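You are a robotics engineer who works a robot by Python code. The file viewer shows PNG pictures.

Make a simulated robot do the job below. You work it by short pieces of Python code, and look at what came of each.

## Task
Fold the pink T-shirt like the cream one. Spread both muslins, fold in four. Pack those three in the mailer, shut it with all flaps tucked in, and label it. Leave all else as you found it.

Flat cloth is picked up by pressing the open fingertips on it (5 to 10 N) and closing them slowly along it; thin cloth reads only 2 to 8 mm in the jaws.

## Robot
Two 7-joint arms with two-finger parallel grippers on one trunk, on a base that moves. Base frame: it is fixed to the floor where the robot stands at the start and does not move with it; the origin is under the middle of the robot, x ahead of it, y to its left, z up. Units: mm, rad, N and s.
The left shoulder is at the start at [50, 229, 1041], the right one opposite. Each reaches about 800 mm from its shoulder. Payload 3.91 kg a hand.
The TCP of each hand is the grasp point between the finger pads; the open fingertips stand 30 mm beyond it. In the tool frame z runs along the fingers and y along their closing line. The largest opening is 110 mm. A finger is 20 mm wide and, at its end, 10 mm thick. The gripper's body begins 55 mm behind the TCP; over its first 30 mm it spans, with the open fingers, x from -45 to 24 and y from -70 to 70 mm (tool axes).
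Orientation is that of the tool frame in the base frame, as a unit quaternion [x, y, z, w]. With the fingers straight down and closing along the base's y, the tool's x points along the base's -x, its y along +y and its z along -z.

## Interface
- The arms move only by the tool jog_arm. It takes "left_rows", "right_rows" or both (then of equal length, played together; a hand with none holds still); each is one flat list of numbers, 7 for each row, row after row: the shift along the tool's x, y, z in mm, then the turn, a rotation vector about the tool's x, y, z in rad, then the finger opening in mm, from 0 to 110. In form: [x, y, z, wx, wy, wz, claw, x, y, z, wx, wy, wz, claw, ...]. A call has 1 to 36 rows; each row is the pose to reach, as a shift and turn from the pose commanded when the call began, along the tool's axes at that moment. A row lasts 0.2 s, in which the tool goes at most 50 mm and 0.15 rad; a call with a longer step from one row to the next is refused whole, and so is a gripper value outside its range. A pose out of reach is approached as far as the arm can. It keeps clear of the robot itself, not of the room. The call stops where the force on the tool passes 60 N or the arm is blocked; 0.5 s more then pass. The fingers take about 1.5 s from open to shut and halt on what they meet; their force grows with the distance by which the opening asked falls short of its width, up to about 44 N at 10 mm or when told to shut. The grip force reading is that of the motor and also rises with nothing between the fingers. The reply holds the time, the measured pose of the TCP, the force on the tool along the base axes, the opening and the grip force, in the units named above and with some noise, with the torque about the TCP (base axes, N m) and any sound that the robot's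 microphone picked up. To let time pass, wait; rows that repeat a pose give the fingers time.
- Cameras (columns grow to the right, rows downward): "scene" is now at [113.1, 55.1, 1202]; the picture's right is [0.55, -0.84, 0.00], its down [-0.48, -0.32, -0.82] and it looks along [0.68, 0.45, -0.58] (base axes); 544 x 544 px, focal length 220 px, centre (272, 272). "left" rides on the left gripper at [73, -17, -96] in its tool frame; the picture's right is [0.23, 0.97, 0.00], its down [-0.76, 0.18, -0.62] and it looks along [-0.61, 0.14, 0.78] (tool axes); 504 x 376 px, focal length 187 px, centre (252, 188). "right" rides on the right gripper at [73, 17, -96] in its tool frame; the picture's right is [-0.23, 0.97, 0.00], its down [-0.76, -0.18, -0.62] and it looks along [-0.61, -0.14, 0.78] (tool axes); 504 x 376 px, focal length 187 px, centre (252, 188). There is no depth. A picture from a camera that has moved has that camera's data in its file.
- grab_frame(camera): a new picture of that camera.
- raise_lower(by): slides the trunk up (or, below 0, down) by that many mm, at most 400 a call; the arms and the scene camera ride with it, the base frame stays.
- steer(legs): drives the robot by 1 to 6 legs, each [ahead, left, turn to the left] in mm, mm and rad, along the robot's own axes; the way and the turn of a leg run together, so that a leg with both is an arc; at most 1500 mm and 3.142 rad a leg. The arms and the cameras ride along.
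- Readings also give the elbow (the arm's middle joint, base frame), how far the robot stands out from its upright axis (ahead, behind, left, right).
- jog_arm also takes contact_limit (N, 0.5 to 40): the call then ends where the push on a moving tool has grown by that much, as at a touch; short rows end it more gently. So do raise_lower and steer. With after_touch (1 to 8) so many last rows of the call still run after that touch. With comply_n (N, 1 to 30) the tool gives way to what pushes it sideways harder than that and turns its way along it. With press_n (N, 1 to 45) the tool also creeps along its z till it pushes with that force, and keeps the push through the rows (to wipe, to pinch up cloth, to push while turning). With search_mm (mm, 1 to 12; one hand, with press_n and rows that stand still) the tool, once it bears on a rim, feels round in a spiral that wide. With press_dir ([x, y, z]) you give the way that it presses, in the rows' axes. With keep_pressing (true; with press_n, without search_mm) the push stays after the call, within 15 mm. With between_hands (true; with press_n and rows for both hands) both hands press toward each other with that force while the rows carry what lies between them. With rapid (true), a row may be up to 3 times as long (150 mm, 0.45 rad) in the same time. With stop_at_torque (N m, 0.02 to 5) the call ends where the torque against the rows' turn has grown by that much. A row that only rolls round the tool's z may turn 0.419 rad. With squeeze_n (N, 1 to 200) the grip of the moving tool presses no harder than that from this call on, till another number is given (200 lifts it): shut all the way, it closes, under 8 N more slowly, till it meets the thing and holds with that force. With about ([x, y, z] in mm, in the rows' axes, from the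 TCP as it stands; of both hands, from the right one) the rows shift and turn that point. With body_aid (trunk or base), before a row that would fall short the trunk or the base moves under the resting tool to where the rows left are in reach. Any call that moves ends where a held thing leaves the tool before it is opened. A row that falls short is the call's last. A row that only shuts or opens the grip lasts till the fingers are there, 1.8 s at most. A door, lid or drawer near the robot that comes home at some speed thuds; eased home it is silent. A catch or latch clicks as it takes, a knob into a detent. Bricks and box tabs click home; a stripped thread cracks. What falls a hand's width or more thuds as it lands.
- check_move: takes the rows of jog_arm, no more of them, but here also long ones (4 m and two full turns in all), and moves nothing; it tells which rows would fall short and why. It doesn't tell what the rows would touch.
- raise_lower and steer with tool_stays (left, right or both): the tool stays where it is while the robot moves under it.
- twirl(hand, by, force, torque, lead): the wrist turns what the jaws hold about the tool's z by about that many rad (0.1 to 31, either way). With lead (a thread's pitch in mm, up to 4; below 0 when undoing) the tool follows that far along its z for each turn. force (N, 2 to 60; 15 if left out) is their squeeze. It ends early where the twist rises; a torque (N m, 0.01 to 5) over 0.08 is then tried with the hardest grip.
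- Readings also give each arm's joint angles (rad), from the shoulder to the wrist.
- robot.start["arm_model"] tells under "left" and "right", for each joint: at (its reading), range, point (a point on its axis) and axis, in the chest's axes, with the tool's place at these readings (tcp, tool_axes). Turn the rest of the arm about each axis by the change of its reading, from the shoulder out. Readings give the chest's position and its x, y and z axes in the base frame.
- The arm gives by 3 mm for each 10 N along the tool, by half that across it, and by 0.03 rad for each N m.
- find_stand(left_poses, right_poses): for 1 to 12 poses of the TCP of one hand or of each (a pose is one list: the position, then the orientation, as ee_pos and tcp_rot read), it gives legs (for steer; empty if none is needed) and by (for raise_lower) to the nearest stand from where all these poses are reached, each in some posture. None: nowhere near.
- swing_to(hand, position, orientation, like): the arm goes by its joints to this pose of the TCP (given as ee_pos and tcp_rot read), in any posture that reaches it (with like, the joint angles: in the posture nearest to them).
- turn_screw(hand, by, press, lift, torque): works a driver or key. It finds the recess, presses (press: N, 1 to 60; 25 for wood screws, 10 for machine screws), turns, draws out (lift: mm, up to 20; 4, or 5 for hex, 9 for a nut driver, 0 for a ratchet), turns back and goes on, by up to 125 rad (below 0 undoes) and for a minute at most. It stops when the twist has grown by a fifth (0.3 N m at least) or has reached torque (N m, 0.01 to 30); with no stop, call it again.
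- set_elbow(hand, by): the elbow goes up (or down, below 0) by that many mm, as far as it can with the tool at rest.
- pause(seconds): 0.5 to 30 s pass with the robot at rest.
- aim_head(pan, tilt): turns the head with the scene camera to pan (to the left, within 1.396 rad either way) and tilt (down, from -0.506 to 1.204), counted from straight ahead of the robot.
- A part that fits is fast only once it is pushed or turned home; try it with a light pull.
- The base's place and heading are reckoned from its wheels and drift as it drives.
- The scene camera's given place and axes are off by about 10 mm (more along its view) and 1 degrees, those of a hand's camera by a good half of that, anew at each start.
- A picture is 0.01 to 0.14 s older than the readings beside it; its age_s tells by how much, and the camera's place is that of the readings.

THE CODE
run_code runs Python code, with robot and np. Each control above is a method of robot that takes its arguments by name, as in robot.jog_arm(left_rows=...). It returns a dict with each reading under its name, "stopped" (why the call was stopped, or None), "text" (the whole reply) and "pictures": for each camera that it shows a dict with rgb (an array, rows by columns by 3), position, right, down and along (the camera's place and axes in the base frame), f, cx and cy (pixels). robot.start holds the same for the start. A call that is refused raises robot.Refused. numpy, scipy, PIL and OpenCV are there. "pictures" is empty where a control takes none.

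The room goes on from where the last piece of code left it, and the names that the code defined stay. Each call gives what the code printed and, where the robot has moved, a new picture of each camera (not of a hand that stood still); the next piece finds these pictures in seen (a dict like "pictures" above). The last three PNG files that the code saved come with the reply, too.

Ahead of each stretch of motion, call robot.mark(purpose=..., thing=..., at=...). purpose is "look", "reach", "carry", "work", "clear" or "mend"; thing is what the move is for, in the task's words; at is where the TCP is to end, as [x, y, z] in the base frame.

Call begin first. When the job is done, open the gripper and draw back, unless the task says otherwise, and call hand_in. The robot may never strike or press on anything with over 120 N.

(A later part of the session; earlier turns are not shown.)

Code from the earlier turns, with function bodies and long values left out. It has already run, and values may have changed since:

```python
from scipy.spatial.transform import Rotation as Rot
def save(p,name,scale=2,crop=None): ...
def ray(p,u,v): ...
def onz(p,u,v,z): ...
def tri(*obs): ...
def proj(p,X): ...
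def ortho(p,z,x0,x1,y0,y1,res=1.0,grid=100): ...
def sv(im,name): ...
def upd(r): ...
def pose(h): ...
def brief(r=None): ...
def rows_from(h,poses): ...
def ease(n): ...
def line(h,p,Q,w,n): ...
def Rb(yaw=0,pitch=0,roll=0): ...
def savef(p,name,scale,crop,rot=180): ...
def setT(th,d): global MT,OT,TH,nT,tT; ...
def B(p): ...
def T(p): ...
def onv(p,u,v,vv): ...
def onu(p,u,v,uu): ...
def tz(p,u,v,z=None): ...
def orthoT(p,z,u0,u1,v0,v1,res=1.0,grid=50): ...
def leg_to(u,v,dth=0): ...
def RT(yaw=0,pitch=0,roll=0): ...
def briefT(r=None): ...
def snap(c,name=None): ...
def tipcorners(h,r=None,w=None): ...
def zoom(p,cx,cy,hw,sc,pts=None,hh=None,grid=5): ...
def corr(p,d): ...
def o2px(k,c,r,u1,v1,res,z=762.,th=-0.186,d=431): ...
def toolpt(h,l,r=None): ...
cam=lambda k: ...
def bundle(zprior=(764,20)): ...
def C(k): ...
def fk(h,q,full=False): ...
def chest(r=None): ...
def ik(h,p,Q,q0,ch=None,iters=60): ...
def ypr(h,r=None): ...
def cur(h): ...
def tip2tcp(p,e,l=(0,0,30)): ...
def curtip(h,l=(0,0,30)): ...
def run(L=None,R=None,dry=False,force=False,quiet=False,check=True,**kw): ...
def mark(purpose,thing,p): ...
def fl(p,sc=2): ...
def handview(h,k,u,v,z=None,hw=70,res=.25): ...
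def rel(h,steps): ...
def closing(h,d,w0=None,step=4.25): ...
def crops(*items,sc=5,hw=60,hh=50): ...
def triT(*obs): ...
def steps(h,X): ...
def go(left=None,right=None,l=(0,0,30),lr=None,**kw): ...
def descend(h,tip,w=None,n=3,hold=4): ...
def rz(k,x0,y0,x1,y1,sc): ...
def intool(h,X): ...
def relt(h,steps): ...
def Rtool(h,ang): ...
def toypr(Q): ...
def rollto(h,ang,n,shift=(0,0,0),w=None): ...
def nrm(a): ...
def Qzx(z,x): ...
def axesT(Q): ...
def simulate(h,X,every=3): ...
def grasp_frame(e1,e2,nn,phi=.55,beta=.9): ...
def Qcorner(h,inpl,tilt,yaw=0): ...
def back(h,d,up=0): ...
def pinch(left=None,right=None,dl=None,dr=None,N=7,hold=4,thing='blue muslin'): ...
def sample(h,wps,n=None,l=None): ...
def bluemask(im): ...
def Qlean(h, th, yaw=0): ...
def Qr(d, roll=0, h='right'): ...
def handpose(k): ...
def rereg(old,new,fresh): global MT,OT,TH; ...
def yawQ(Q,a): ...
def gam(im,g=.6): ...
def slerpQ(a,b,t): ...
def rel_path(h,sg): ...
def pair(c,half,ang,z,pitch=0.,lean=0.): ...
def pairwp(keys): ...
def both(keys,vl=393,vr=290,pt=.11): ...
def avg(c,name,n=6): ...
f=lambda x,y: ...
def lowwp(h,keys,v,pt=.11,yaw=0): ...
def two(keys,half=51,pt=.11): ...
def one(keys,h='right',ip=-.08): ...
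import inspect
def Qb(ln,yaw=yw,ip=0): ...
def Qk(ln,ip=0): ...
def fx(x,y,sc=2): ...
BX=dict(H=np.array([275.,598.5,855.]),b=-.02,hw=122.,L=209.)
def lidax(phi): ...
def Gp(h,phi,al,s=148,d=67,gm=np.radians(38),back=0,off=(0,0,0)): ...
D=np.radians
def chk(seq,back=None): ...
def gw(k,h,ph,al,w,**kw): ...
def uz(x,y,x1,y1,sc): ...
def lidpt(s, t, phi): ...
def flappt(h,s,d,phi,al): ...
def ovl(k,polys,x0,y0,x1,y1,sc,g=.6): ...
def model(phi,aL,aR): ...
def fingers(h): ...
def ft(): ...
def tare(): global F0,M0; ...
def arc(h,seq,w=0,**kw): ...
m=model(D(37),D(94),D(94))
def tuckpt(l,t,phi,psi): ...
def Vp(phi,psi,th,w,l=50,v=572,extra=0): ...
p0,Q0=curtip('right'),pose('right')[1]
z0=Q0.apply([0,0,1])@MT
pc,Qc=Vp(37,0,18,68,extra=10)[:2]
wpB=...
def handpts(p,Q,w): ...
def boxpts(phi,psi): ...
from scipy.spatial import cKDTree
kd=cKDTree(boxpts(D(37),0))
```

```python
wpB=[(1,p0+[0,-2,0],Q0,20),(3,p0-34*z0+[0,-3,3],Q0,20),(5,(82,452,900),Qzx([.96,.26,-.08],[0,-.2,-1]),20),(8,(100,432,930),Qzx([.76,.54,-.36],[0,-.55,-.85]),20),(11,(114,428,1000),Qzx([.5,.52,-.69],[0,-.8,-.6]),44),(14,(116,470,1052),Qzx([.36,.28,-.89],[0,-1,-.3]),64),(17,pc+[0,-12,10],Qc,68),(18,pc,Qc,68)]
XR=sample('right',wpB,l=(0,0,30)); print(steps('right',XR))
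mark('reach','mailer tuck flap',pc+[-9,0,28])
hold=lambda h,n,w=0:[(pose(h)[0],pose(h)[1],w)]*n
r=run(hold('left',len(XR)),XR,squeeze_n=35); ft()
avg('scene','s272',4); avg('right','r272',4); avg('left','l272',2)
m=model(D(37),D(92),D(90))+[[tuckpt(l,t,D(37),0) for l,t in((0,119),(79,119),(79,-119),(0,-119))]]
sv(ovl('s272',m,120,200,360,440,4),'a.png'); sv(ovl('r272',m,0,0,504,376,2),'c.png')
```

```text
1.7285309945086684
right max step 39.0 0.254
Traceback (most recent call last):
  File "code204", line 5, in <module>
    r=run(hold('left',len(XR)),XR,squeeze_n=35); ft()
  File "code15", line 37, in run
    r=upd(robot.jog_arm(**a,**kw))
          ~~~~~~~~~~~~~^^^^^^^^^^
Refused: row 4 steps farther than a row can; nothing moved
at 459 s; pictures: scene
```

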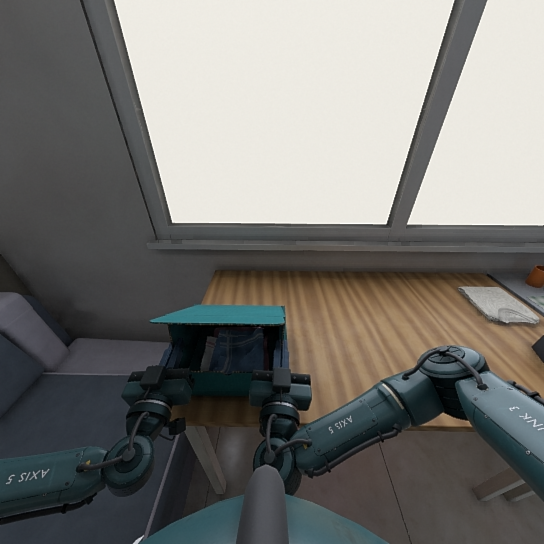

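```python
ks=[1,3,6,11,16,20,23,24]
wpB2=[(k,)+tuple(w[1:]) for k,w in zip(ks,wpB)]
XR=sample('right',wpB2,l=(0,0,30)); print(steps('right',XR))
if steps('right',XR)>1:
    ks=[1,3,6,12,18,23,26,27]; wpB2=[(k,)+tuple(w[1:]) for k,w in zip(ks,wpB)]; XR=sample('right',wpB2,l=(0,0,30)); print(steps('right',XR))
r=run(hold('left',len(XR)),XR,squeeze_n=35); ft()
avg('scene','s272',4); avg('right','r272',4); avg('left','l272',2)
m=model(D(37),D(92),D(90))+[[tuckpt(l,t,D(37),0) for l,t in((0,119),(79,119),(79,-119),(0,-119))]]
sv(ovl('s272',m,120,200,360,440,4),'a.png'); sv(ovl('r272',m,0,0,504,376,2),'c.png')
```

```text
1.1560997118308343
1.172474154745584
right max step 40.4 0.172
Traceback (most recent call last):
  File "code205", line 6, in <module>
    r=run(hold('left',len(XR)),XR,squeeze_n=35); ft()
  File "code15", line 37, in run
    r=upd(robot.jog_arm(**a,**kw))
          ~~~~~~~~~~~~~^^^^^^^^^^
Refused: row 5 steps farther than a row can; nothing moved
at 459 s; pictures: scene
```

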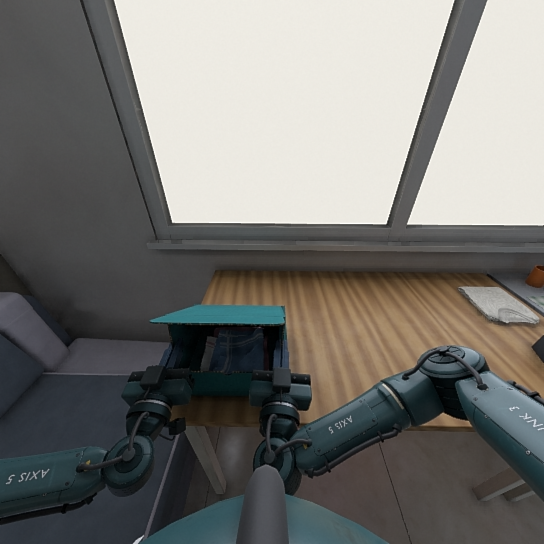

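```python
for ks in ([1,3,7,12,17,21,24,25],[1,3,7,12,17,22,25,26],[1,3,8,13,18,23,26,27]):
    wpB2=[(k,)+tuple(w[1:]) for k,w in zip(ks,wpB)]; XR=sample('right',wpB2,l=(0,0,30)); print(steps('right',XR))
    if steps('right',XR)<=1: break
r=run(hold('left',len(XR)),XR,squeeze_n=35); ft()
avg('scene','s272',4); avg('right','r272',4); avg('left','l272',2)
m=model(D(37),D(92),D(90))+[[tuckpt(l,t,D(37),0) for l,t in((0,119),(79,119),(79,-119),(0,-119))]]
sv(ovl('s272',m,120,200,360,440,4),'a.png'); sv(ovl('r272',m,0,0,504,376,2),'c.png')
```

```text
0.9138649343207266
t 464.5 stopped: None | base [-331.  506.] 0.001 chest z 1140.7
  left [ 92.4 717.6 892. ] ypr [ 1.689  1.511 -1.661] F [-1.8 -1.2  2.6] w 2.1 g 44.6 elb [-178.  985.  987.] q [ 0.58  1.   -1.51  2.21 -0.98 -1.36  1.91]
  right [ 114.2  571.7 1063.4] ypr [ 1.543 -0.006 -0.297] F [-0.5 -0.1 -0.3] w 68.2 g 0.0 elb [ -35.  301. 1328.] q [ 2.25 -0.02 -2.    1.55  1.99 -1.19 -0.14]
  >> stops so far: 1
left F [-0.5 -1.3  2.8] M [0.274 0.733 0.03 ] w 2.1 g 44.6
right F [ 0.   0.3 -0.2] M [-0.045 -0.03   0.04 ] w 68.2 g 0.0
at 465 s; pictures: scene, right, left, a.png, c.png
```

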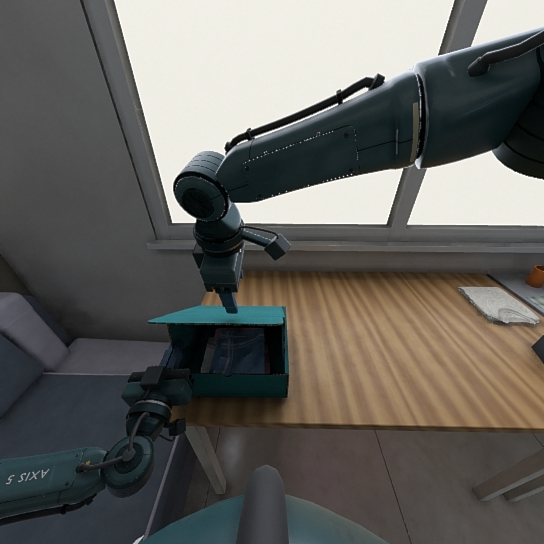

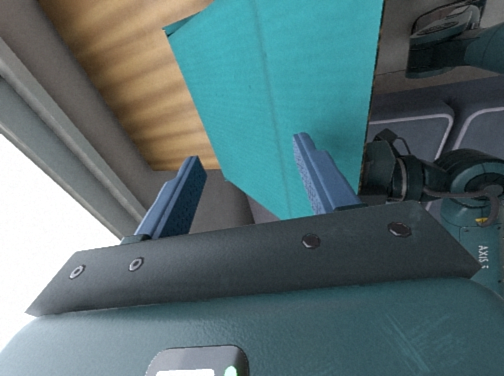

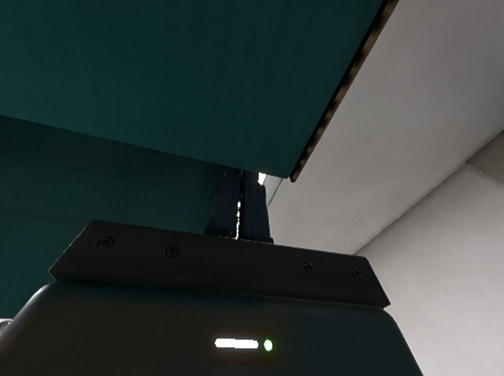

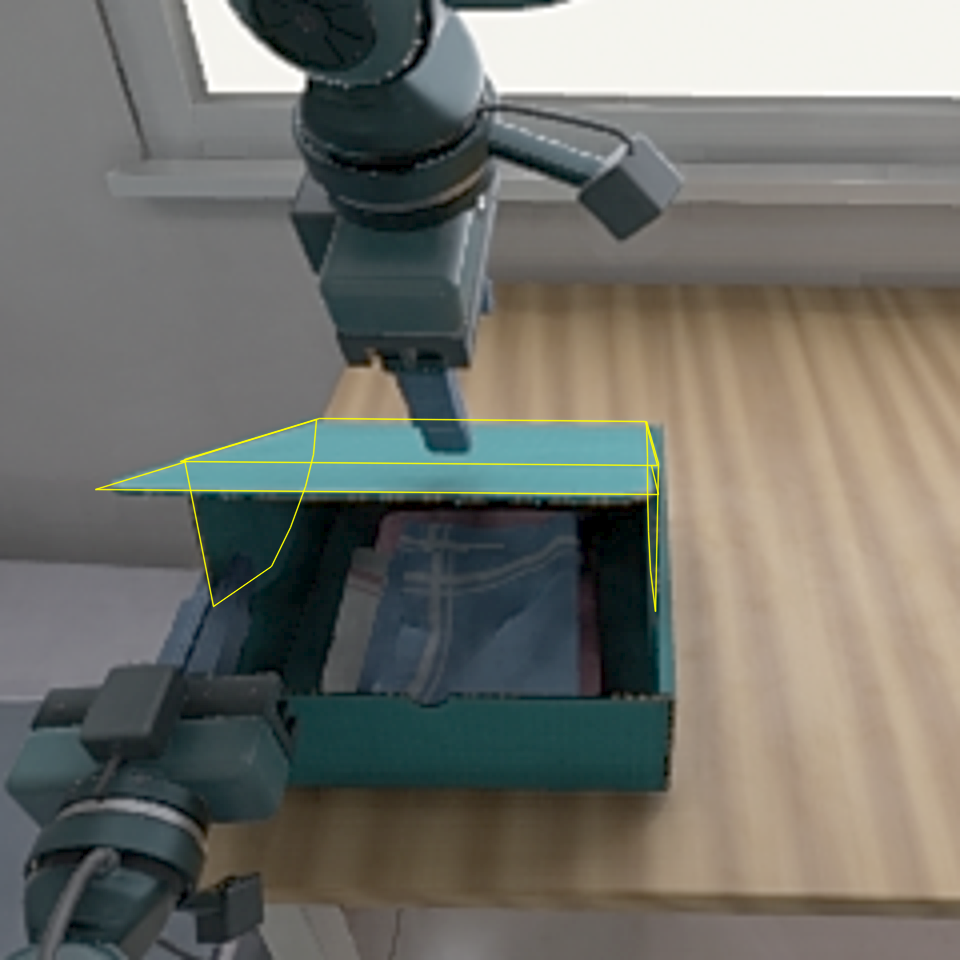

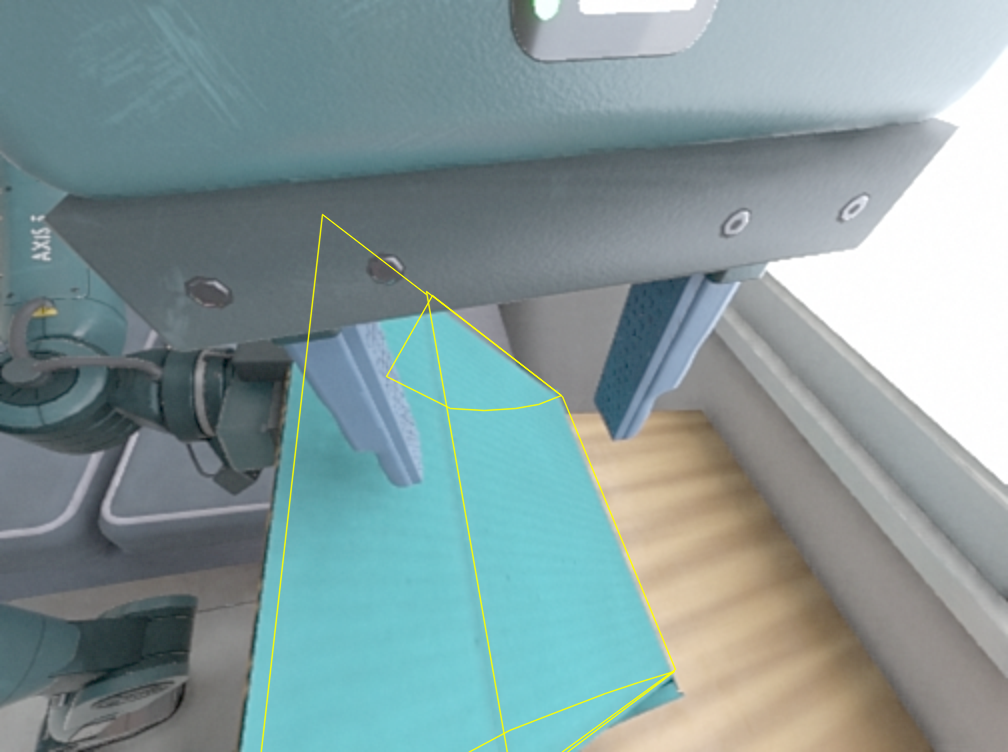

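```python
BX.update(H=np.array([278.,598.5,856.]),b=-.010)
def boxwire():
    H=BX['H']; Rz_=Rot.from_euler('z',BX['b'])
    f=lambda a,t,z:np.r_[(H+Rz_.apply([a,t,0]))[:2],z]
    return [[f(-215,133,857),f(-215,-133,857),f(-215,-133,759),f(-215,133,759),f(-215,133,857)],[f(-215,-133,857),f(0,-133,857)],[f(-215,133,857),f(0,133,857)]]
def full(phi,psi): return model(D(phi),D(91),D(90))+[[tuckpt(l,t,D(phi),D(psi)) for l,t in((0,119),(80,119),(80,-119),(0,-119))]]+boxwire()
m=full(37,0)
sv(ovl('s272',m,140,280,320,420,6),'a.png'); sv(ovl('r272',m,0,0,504,376,2),'c.png'); sv(ovl('l272',m,0,0,504,376,2),'b.png')
```

```text
at 465 s; pictures: a.png, c.png, b.png
```

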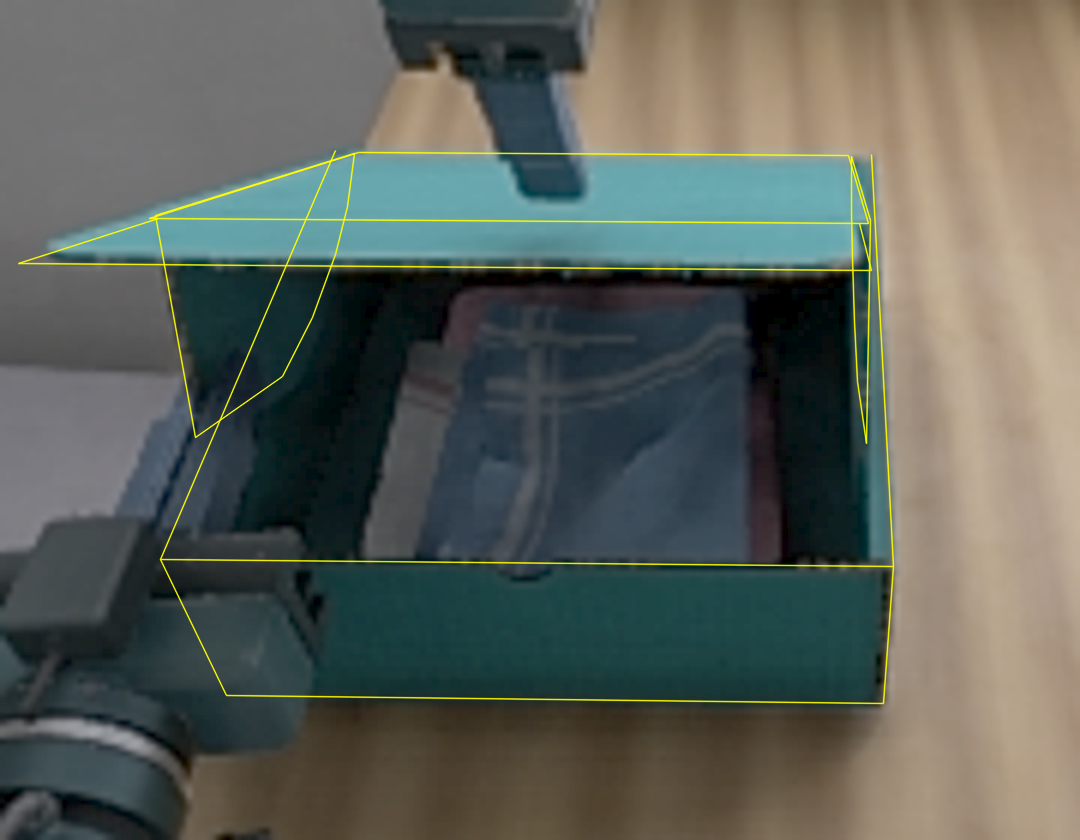

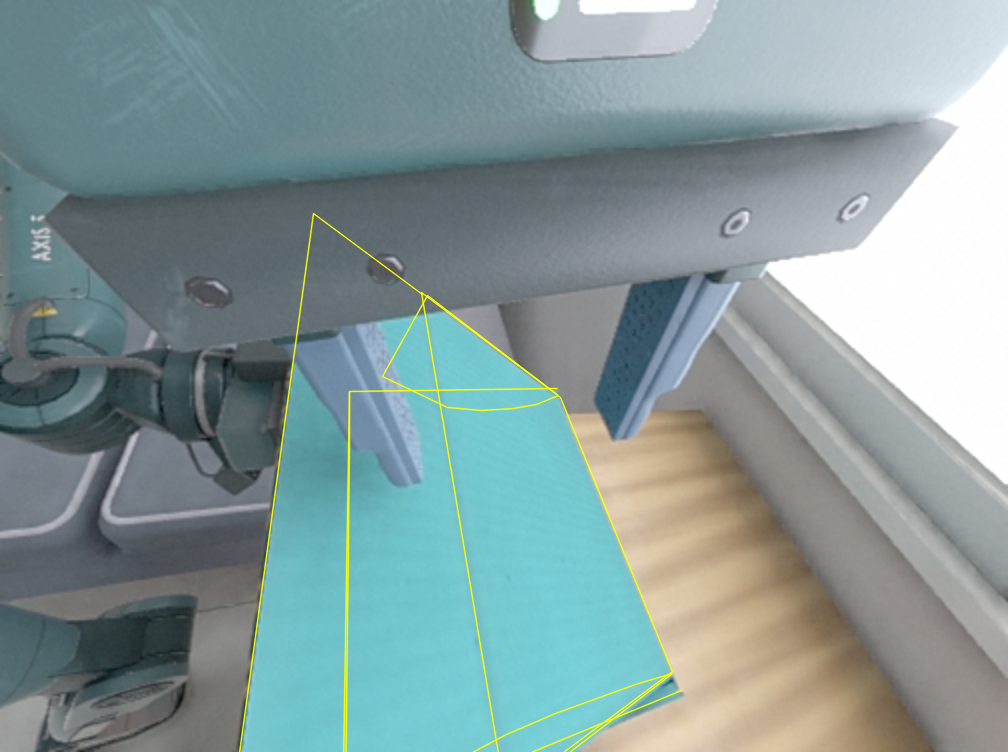

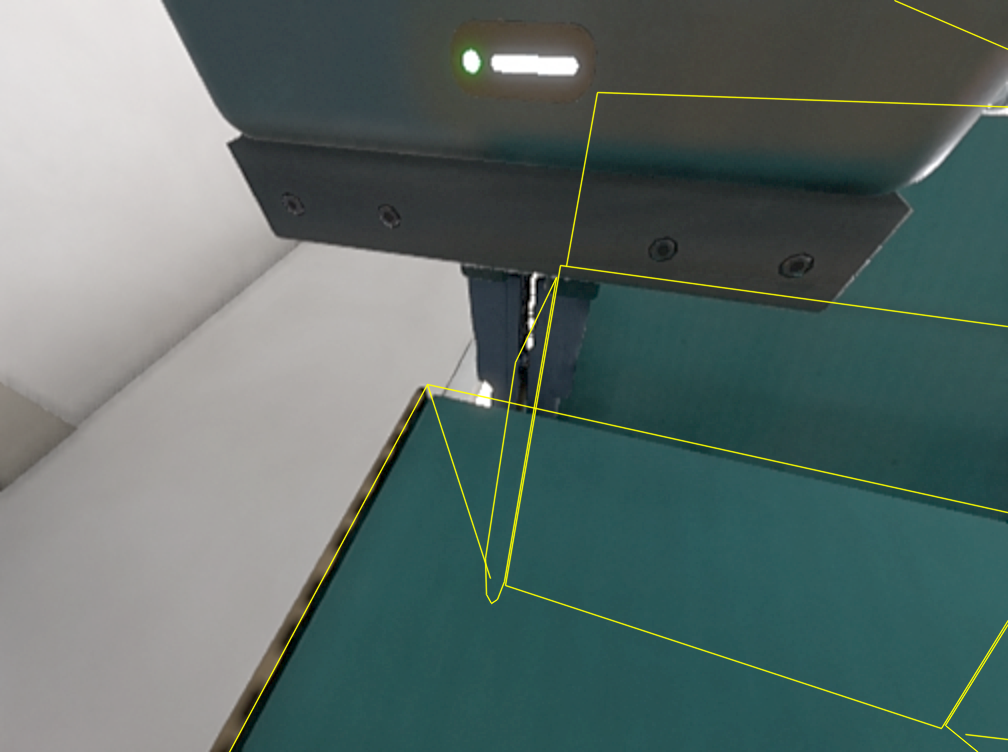

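```python
def vrows(seq,w=68,**kw):
    out=[]
    for e in seq:
        p,Q=Vp(*e[:3],e[3] if len(e)>3 else w,**kw)[:2]; out.append((B(p)-Q.apply([0,0,30]),Q,e[3] if len(e)>3 else w))
    return out
tare()
mark('work','mailer tuck flap',Vp(37,110,9,68)[0]+[-5,0,30])
seq=[(37,-4,18),(37,4,18),(37,13,18),(37,23,18),(37,34,18),(37,45,18),(37,56,18),(37,66,18),(37,74,18)]
r=run(None,vrows(seq)); ft()
avg('scene','s273',3); avg('right','r273',3); avg('left','l273',2)
m=full(37,74)
sv(ovl('s273',m,140,280,320,420,6),'a.png'); sv(ovl('r273',m,0,0,504,376,2),'c.png'); sv(ovl('l273',m,0,0,504,376,2),'b.png')
```

```text
t 466.7 stopped: None | base [-331.  506.] 0.001 chest z 1140.3
  left [ 92.1 717.7 891.8] ypr [ 1.922  1.51  -1.897] F [-1.7 -2.8  2.7] w 2.1 g 43.9 elb [-179.  985.  986.] q [ 0.58  1.   -1.51  2.2  -1.   -1.37  1.92]
  right [ 92.4 573.4 994.7] ypr [ 1.56   0.006 -0.311] F [-2.2  2.2  5.9] w 68.1 g 0.0 elb [ -25.  311. 1312.] q [ 2.19 -0.06 -2.08  1.7   1.86 -1.03  0.03]
  >> stops so far: 1
left F [ 0.1 -1.6  0.1] M [ 0.023 -0.445  0.04 ] w 2.1 g 43.9
right F [-1.7  2.3  6.2] M [ 0.059  0.156 -0.07 ] w 68.1 g 0.0
at 467 s; pictures: scene, right, left, a.png, c.png, b.png
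```

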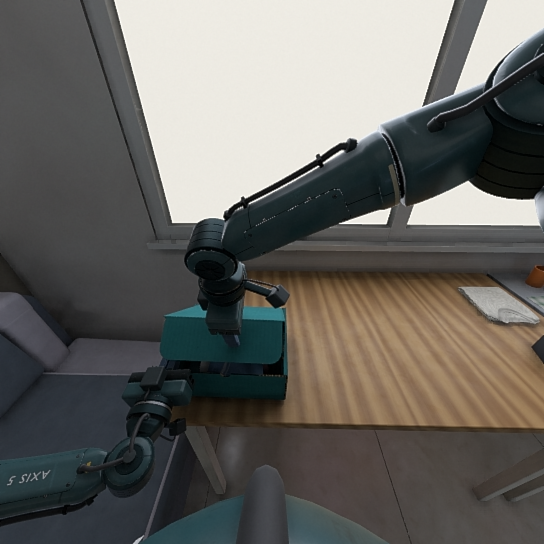

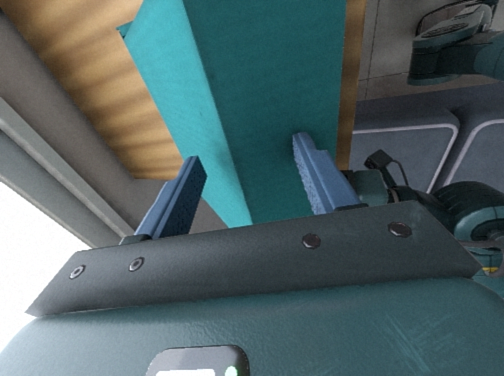

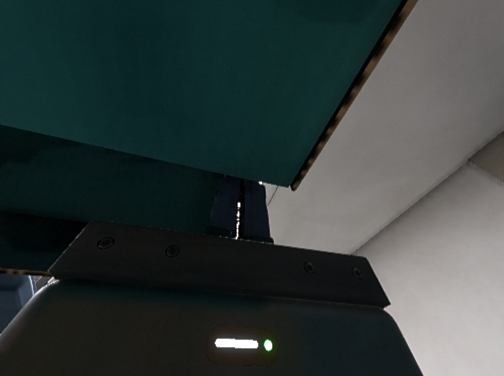

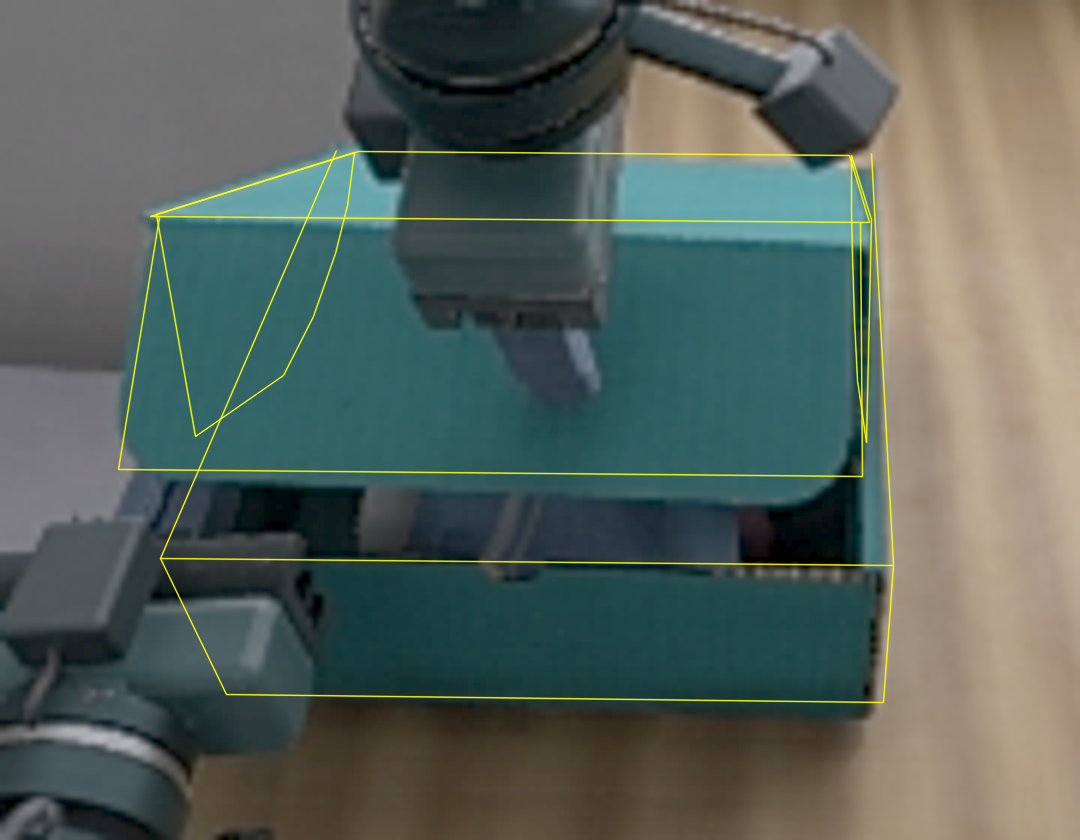

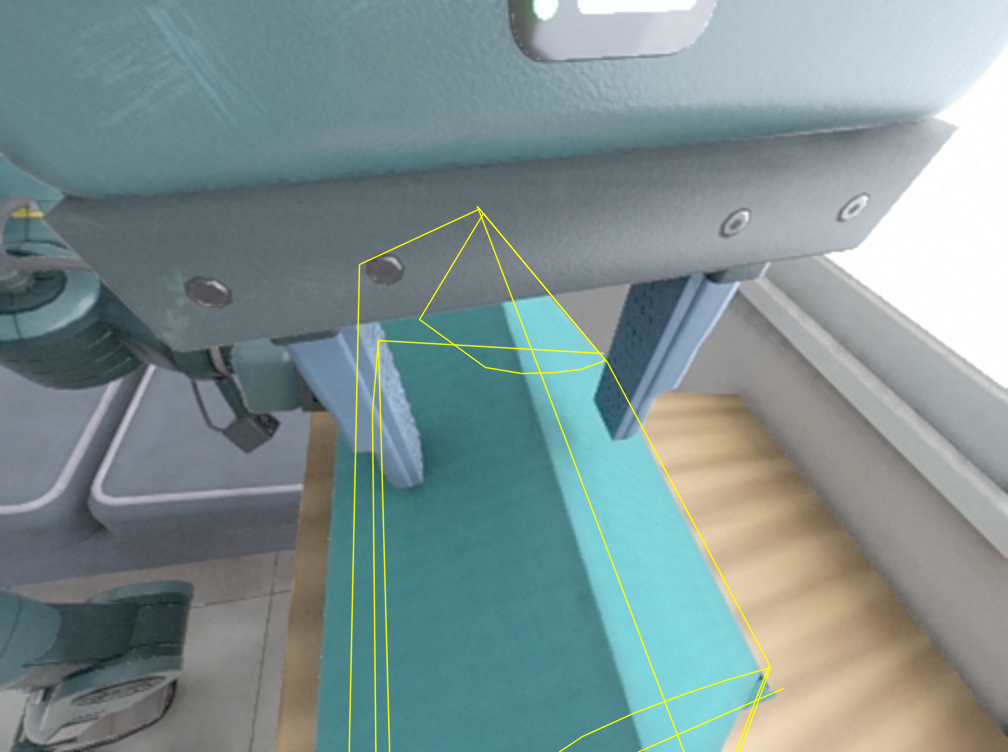

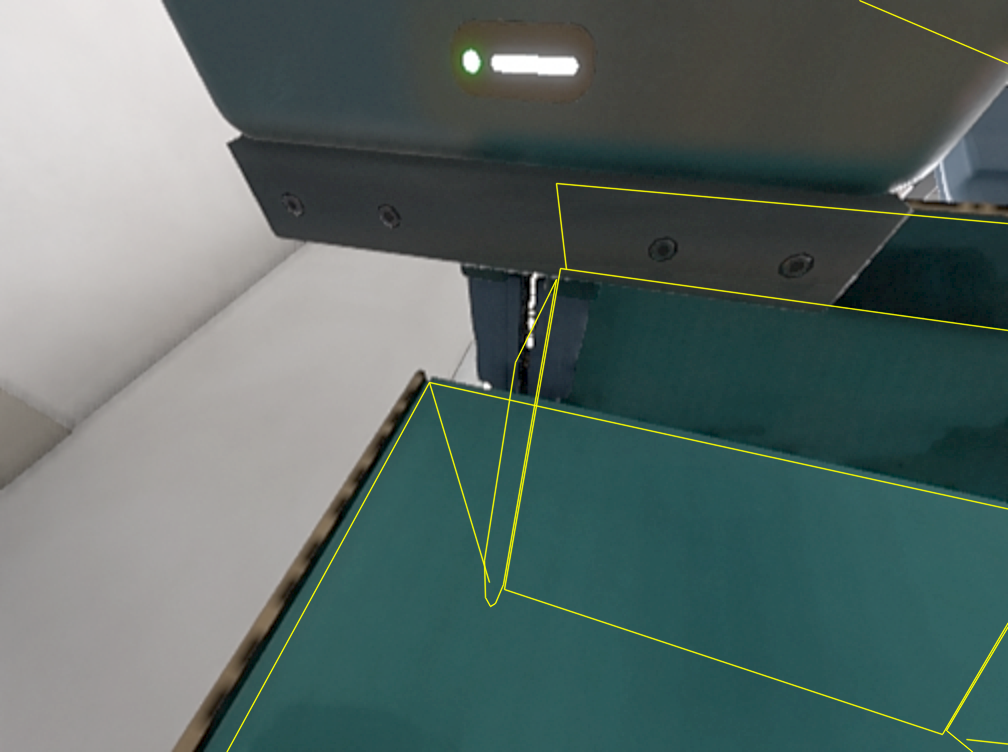

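```python
seq=[(37,80,17),(37,88,15),(37,96,13),(37,103,11),(37,109,9)]
r=run(None,vrows(seq)); ft()
avg('scene','s274',3); avg('right','r274',3); avg('left','l274',2)
m=full(37,109)
sv(ovl('s274',m,140,280,320,420,6),'a.png'); sv(ovl('r274',m,0,0,504,376,2),'c.png'); sv(ovl('l274',m,0,0,504,376,2),'b.png')
```

```text
t 468.2 stopped: None | base [-331.  506.] 0.001 chest z 1140.0
  left [ 92.9 718.8 891. ] ypr [ 1.669  1.516 -1.631] F [ 0.3 -0.1  2.4] w 2.2 g 44.2 elb [-177.  984.  985.] q [ 0.58  1.   -1.51  2.21 -0.97 -1.38  1.9 ]
  right [122.8 571.4 970.3] ypr [ 1.569 -0.005 -0.166] F [-2.6 -1.   7.4] w 68.6 g 1.4 elb [  -3.  311. 1273.] q [ 2.05 -0.05 -2.08  1.49  1.97 -1.1  -0.21]
  >> stops so far: 1
left F [ 2.1  1.1 -0.2] M [0.097 0.072 0.37 ] w 2.2 g 44.2
right F [-2.1 -0.8  7.7] M [-0.044  0.113  0.04 ] w 68.6 g 1.4
at 468 s; pictures: scene, right, left, a.png, c.png, b.png
```

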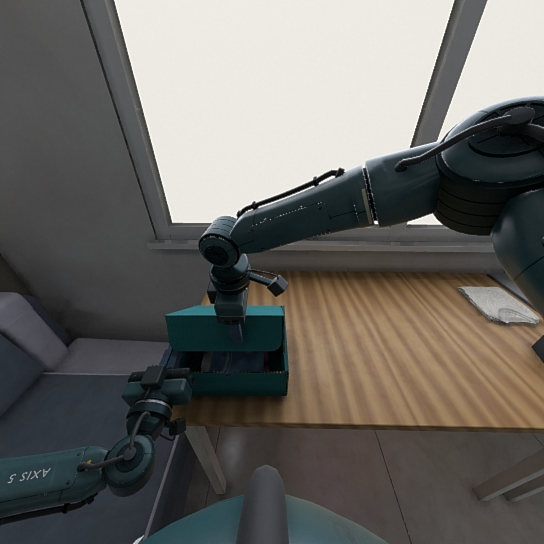

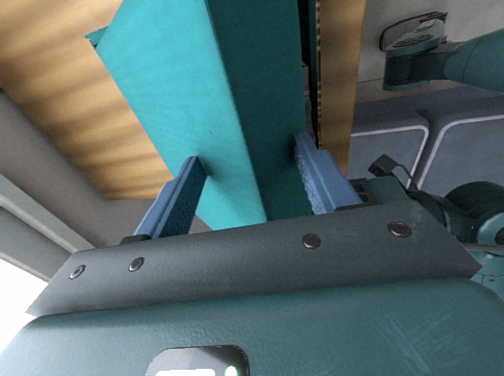

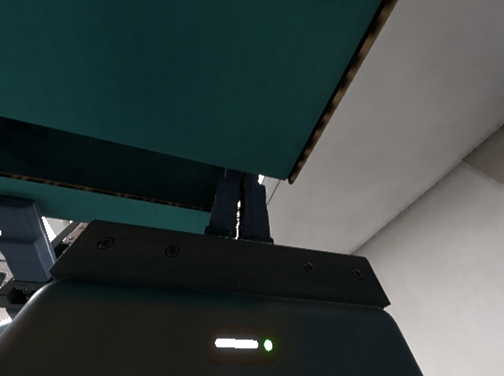

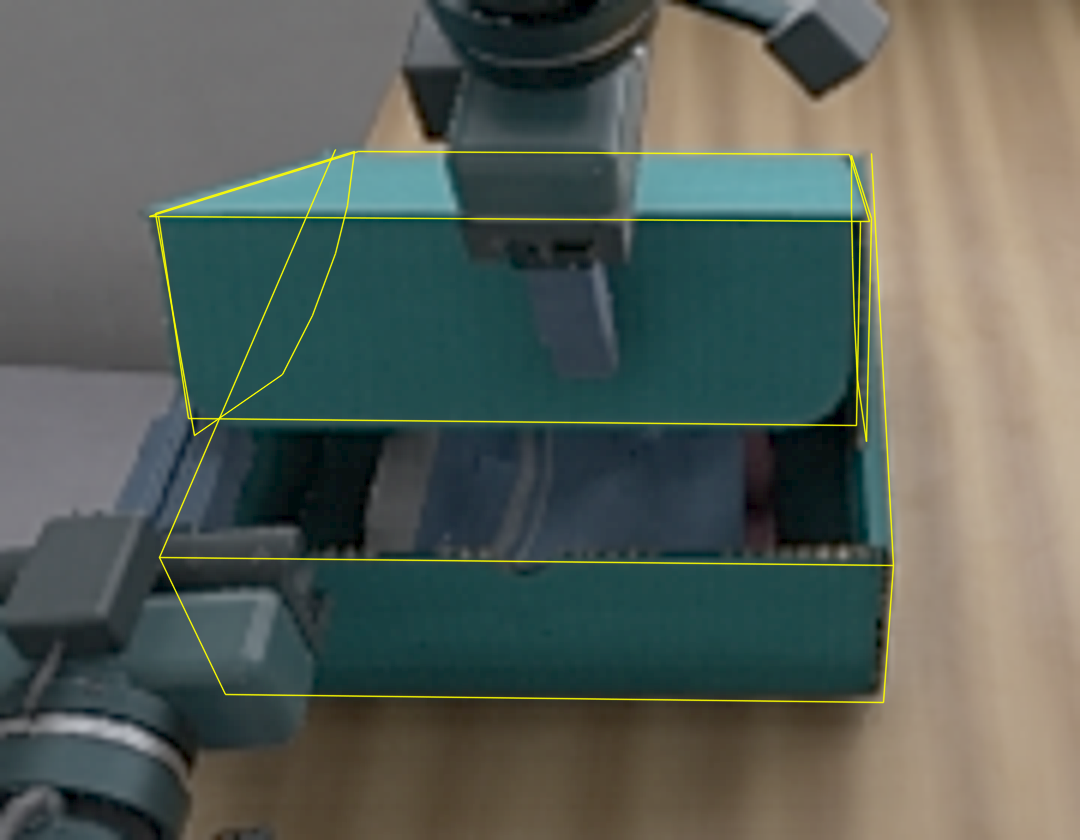

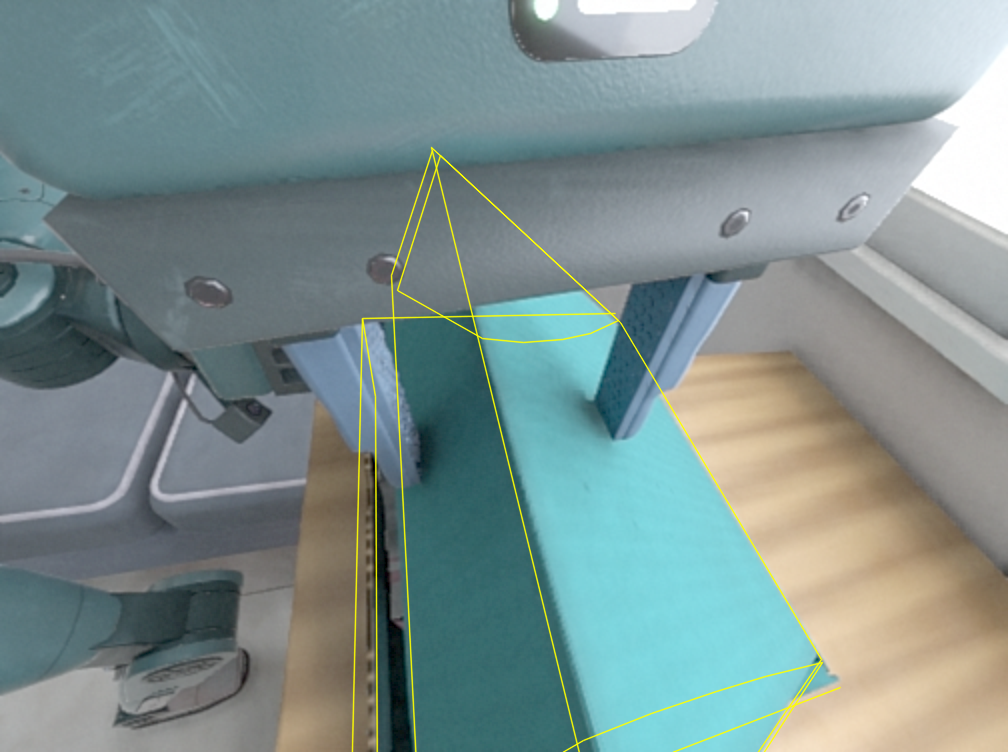

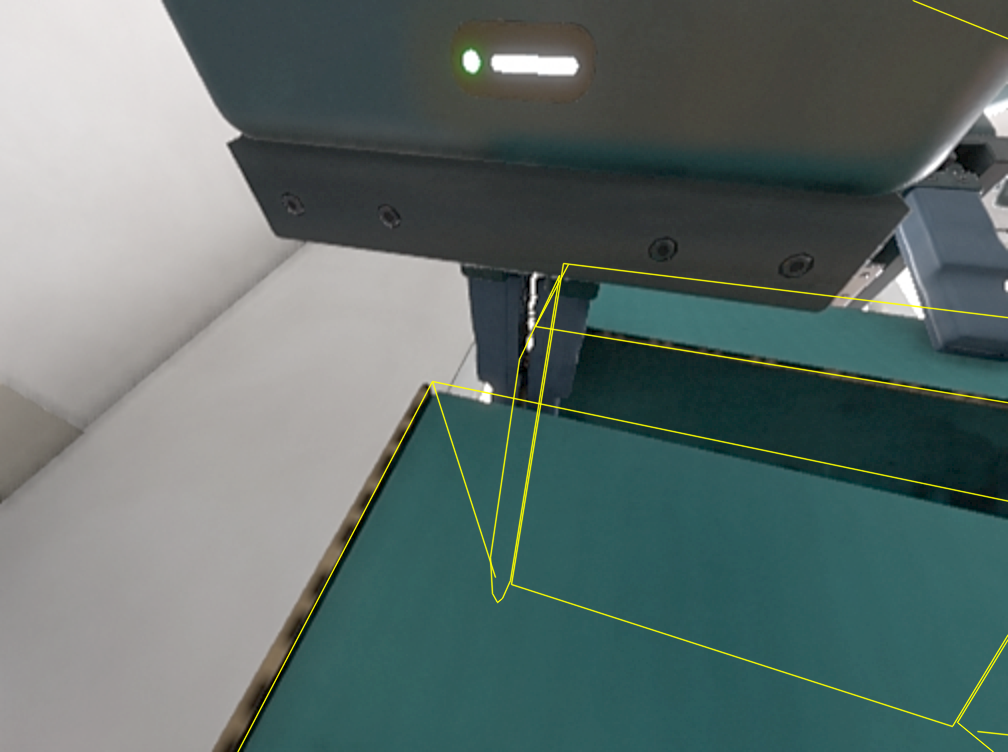

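```python
p0,Q0=curtip('left'),pose('left')[1]; z0=Q0.apply([0,0,1])@MT
wpA=[(1,p0+[0,2,-1],Q0,16),(2,p0-14*z0+[0,3,-4],Q0,16),(4,p0-37*z0+[0,4,-4],Q0,16),(8,(76,756,892),Qzx([.96,-.26,-.08],[0,.2,-1]),16),(13,(85,795,915),Qzx([.76,-.54,-.36],[0,.55,-.85]),16)]
mark('clear','mailer side flap',[62,811,926])
r=go(wpA,None); ft()
avg('scene','s275',3); avg('right','r275',3); avg('left','l275',3)
m=full(37,109)
sv(ovl('s275',m,140,280,320,420,6),'a.png'); sv(ovl('r275',m,0,0,504,376,2),'c.png'); sv(ovl('l275',m,0,0,504,376,2),'b.png')
```

```text
t 471.4 stopped: None | base [-331.  506.] 0.001 chest z 1140.0
  left [ 62.2 811.  926.3] ypr [-1.572  0.998  0.86 ] F [-2.7 -0.4  1.5] w 16.2 g 0.1 elb [-294. 1046. 1162.] q [ 0.72  1.72 -1.37  2.22 -1.94 -0.21  2.71]
  right [122.6 571.4 968.5] ypr [ 1.568 -0.003 -0.17 ] F [-2.7 -0.1  2.9] w 69.0 g 3.7 elb [  -3.  311. 1272.] q [ 2.05 -0.05 -2.09  1.49  1.96 -1.1  -0.2 ]
  >> stops so far: 1
left F [-0.9  0.8 -1.1] M [-0.066 -0.556  0.15 ] w 16.2 g 0.1
right F [-2.3  0.   3.2] M [-0.034 -0.079  0.01 ] w 69.0 g 3.7
at 471 s; pictures: scene, left, a.png, c.png, b.png
```

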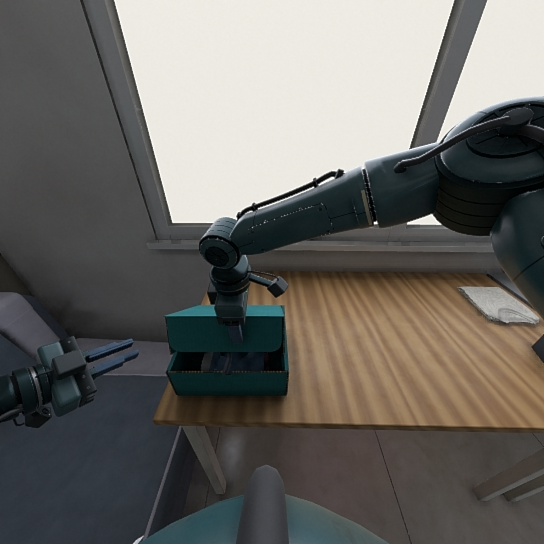

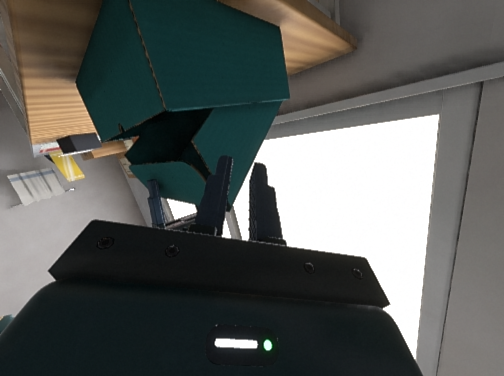

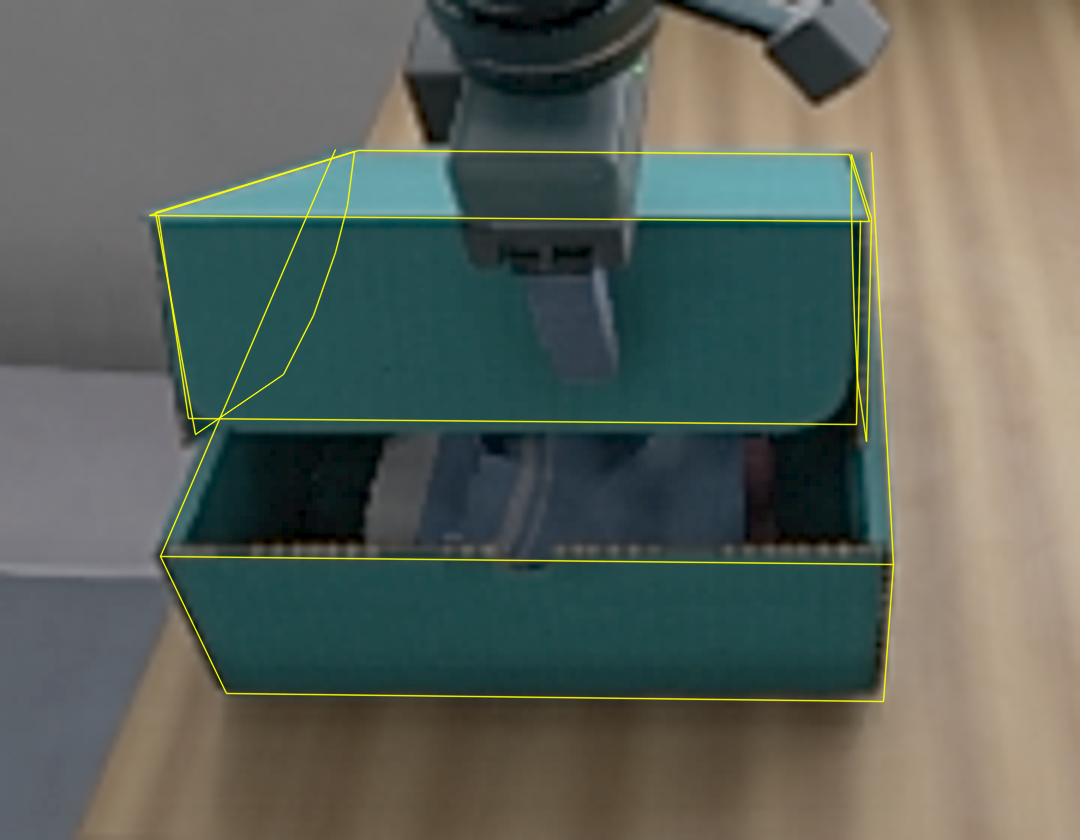

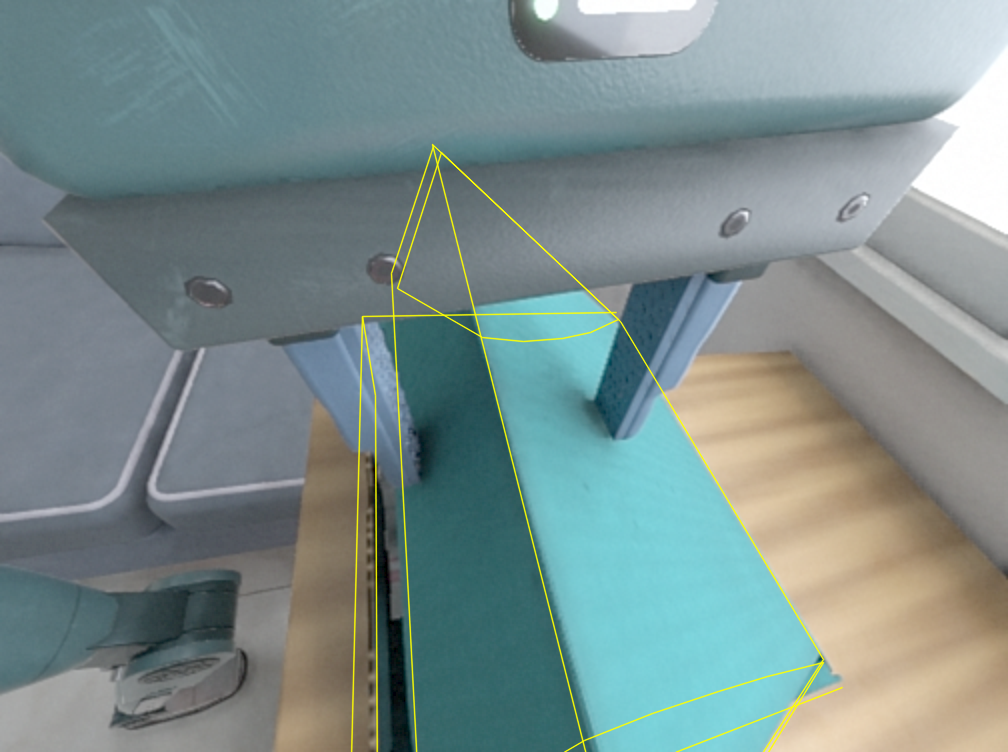

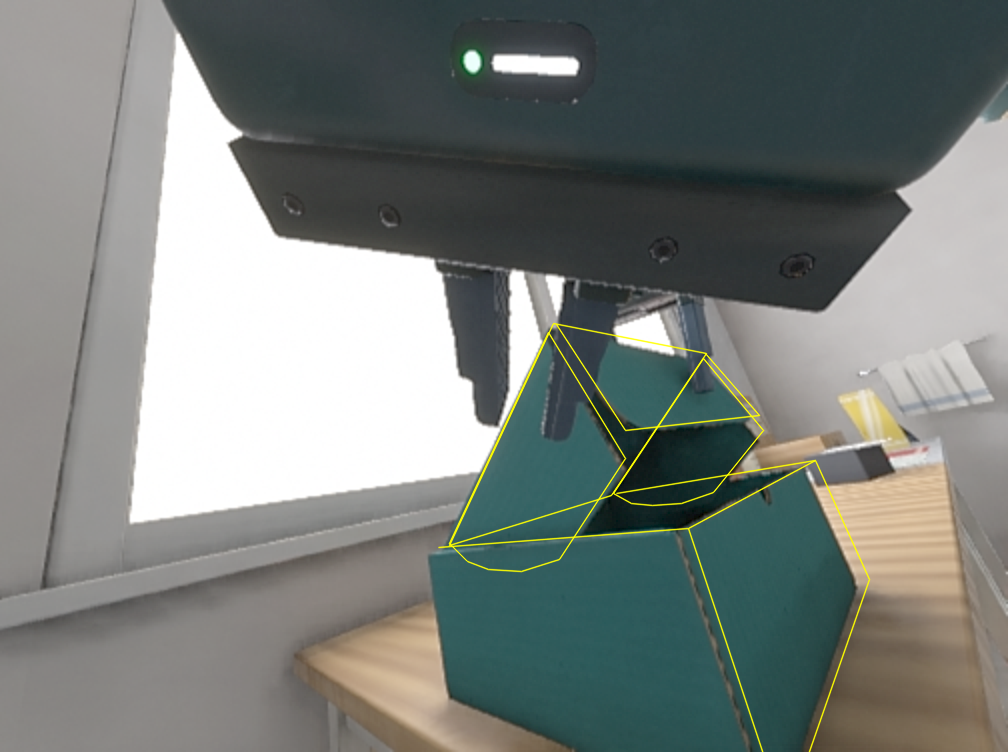

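```python
from scipy.optimize import least_squares
def ldist(k,a,b,px):
    A=proj(C(k),B(a)); Bq=proj(C(k),B(b)); d=(Bq-A)/np.linalg.norm(Bq-A); e=np.array(px)-A
    return d[0]*e[1]-d[1]*e[0]
def sz(x,y,x0=140,y0=280,sc=6): return (x0+x/sc,y0+y/sc)
def fitres(x,obs):
    BX['H'][0]=x[0]; BX['b']=x[1]; ph,ps=D(x[2]),D(x[3]); H=BX['H']; Rz_=Rot.from_euler('z',BX['b'])
    f=lambda a,t,z:np.r_[(H+Rz_.apply([a,t,0]))[:2],z]
    ln=dict(crease=(lidpt(209,100,ph),lidpt(209,-100,ph)),tip=(tuckpt(80,100,ph,ps),tuckpt(80,-100,ph,ps)),rim=(f(-213.5,100,856),f(-213.5,-100,856)),bot=(f(-215,100,759),f(-215,-100,759)))
    return [ldist(k,*ln[n],px) for k,n,px in obs]
obs=[('r275','crease',fx(520,478)),('r275','crease',fx(590,745)),('r275','tip',fx(393,550)),('r275','tip',fx(408,745)),('r275','rim',fx(371,460)),('r275','rim',fx(370,745)),
('l275','rim',fx(682,530)),('l275','rim',fx(800,467)),('l275','tip',fx(650,428)),('l275','tip',fx(740,421)),
('s275','rim',sz(300,549)),('s275','rim',sz(800,552)),('s275','tip',sz(300,434)),('s275','tip',sz(750,434)),('s275','crease',sz(250,218)),('s275','crease',sz(800,219)),('s275','bot',sz(300,690)),('s275','bot',sz(800,691))]
res=least_squares(fitres,[283,-.01,37,105],args=(obs,)); print(res.x.round(3),np.round(res.fun,1)); fitres(res.x,obs)
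ps=D(res.x[3]); print('tip radius',np.sqrt(209**2+80**2+2*209*80*np.cos(ps)))
```

```text
[281.832  -0.001  35.785 103.945] [-0.3  0.4  1.7 -1.3 -1.1  0.1 -0.   0.4 -0.4  1.   0.2  0.6  0.2  0.1 -0.8 -0.6  0.5  0.5]
tip radius 204.99298908121116
at 471 s; pictures: none, as the robot has not moved
```

```python
def abouthinge(h,steps_):
    p,Q=pose(h); Hb=B(BX['H']); ax=MT@Rot.from_euler('z',BX['b']).apply([0,1.,0]); out=[]
    for dphi,shift,w in steps_:
        R_=Rot.from_rotvec(-ax*D(dphi)); out.append((Hb+R_.apply(p+MT@np.asarray(shift,float)-Hb),R_*Q,w))
    return out
c=np.array([np.cos(.17),0,np.sin(.17)])
X=abouthinge('right',[(1,3*c,62),(3,3.3*c,62),(6,3.3*c,62),(9,3.3*c,62),(12,3.3*c,62),(15,3.3*c,62),(17.5,3.3*c,62),(19,3.3*c,62)])
print(T(X[-1][0]),T(X[-1][0]+X[-1][1].apply([0,31,30])),T(X[-1][0]+X[-1][1].apply([0,-31,30])))
mark('work','mailer lid',T(X[-1][0]))
r=run(None,X,contact_limit=9); ft()
avg('scene','s276',3); avg('right','r276',3); avg('left','l276',3)
m=full(17,110)
sv(ovl('s276',m,140,280,320,420,6),'a.png'); sv(ovl('r276',m,0,0,504,376,2),'c.png'); sv(ovl('l276',[],80,0,320,220,4),'b.png')
```

```text
[ 97.55257115 571.44174359 912.12616954] [ 84.78908538 571.39740791 870.91826417] [139.15636093 571.24943661 900.72057034]
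t 474.6 stopped: None | base [-331.  506.] 0.001 chest z 1140.5
  left [ 62.3 810.7 926.2] ypr [-1.576  1.003  0.862] F [-2.1 -0.4  1.6] w 16.2 g 0.1 elb [-294. 1046. 1162.] q [ 0.72  1.72 -1.38  2.22 -1.93 -0.22  2.71]
  right [ 97.9 570.9 911.1] ypr [ 1.564 -0.002 -0.496] F [-1.2  0.   1.4] w 62.8 g 3.4 elb [  -7.  342. 1271.] q [ 2.05 -0.16 -2.21  1.77  1.41 -0.96  0.41]
  >> stops so far: 1
left F [-0.3  0.8 -1. ] M [-0.057 -0.503  0.11 ] w 16.2 g 0.1
right F [-0.7  0.1  1.7] M [ 0.028 -0.086 -0.01 ] w 62.8 g 3.4
at 475 s; pictures: scene, right, a.png, c.png, b.png
```

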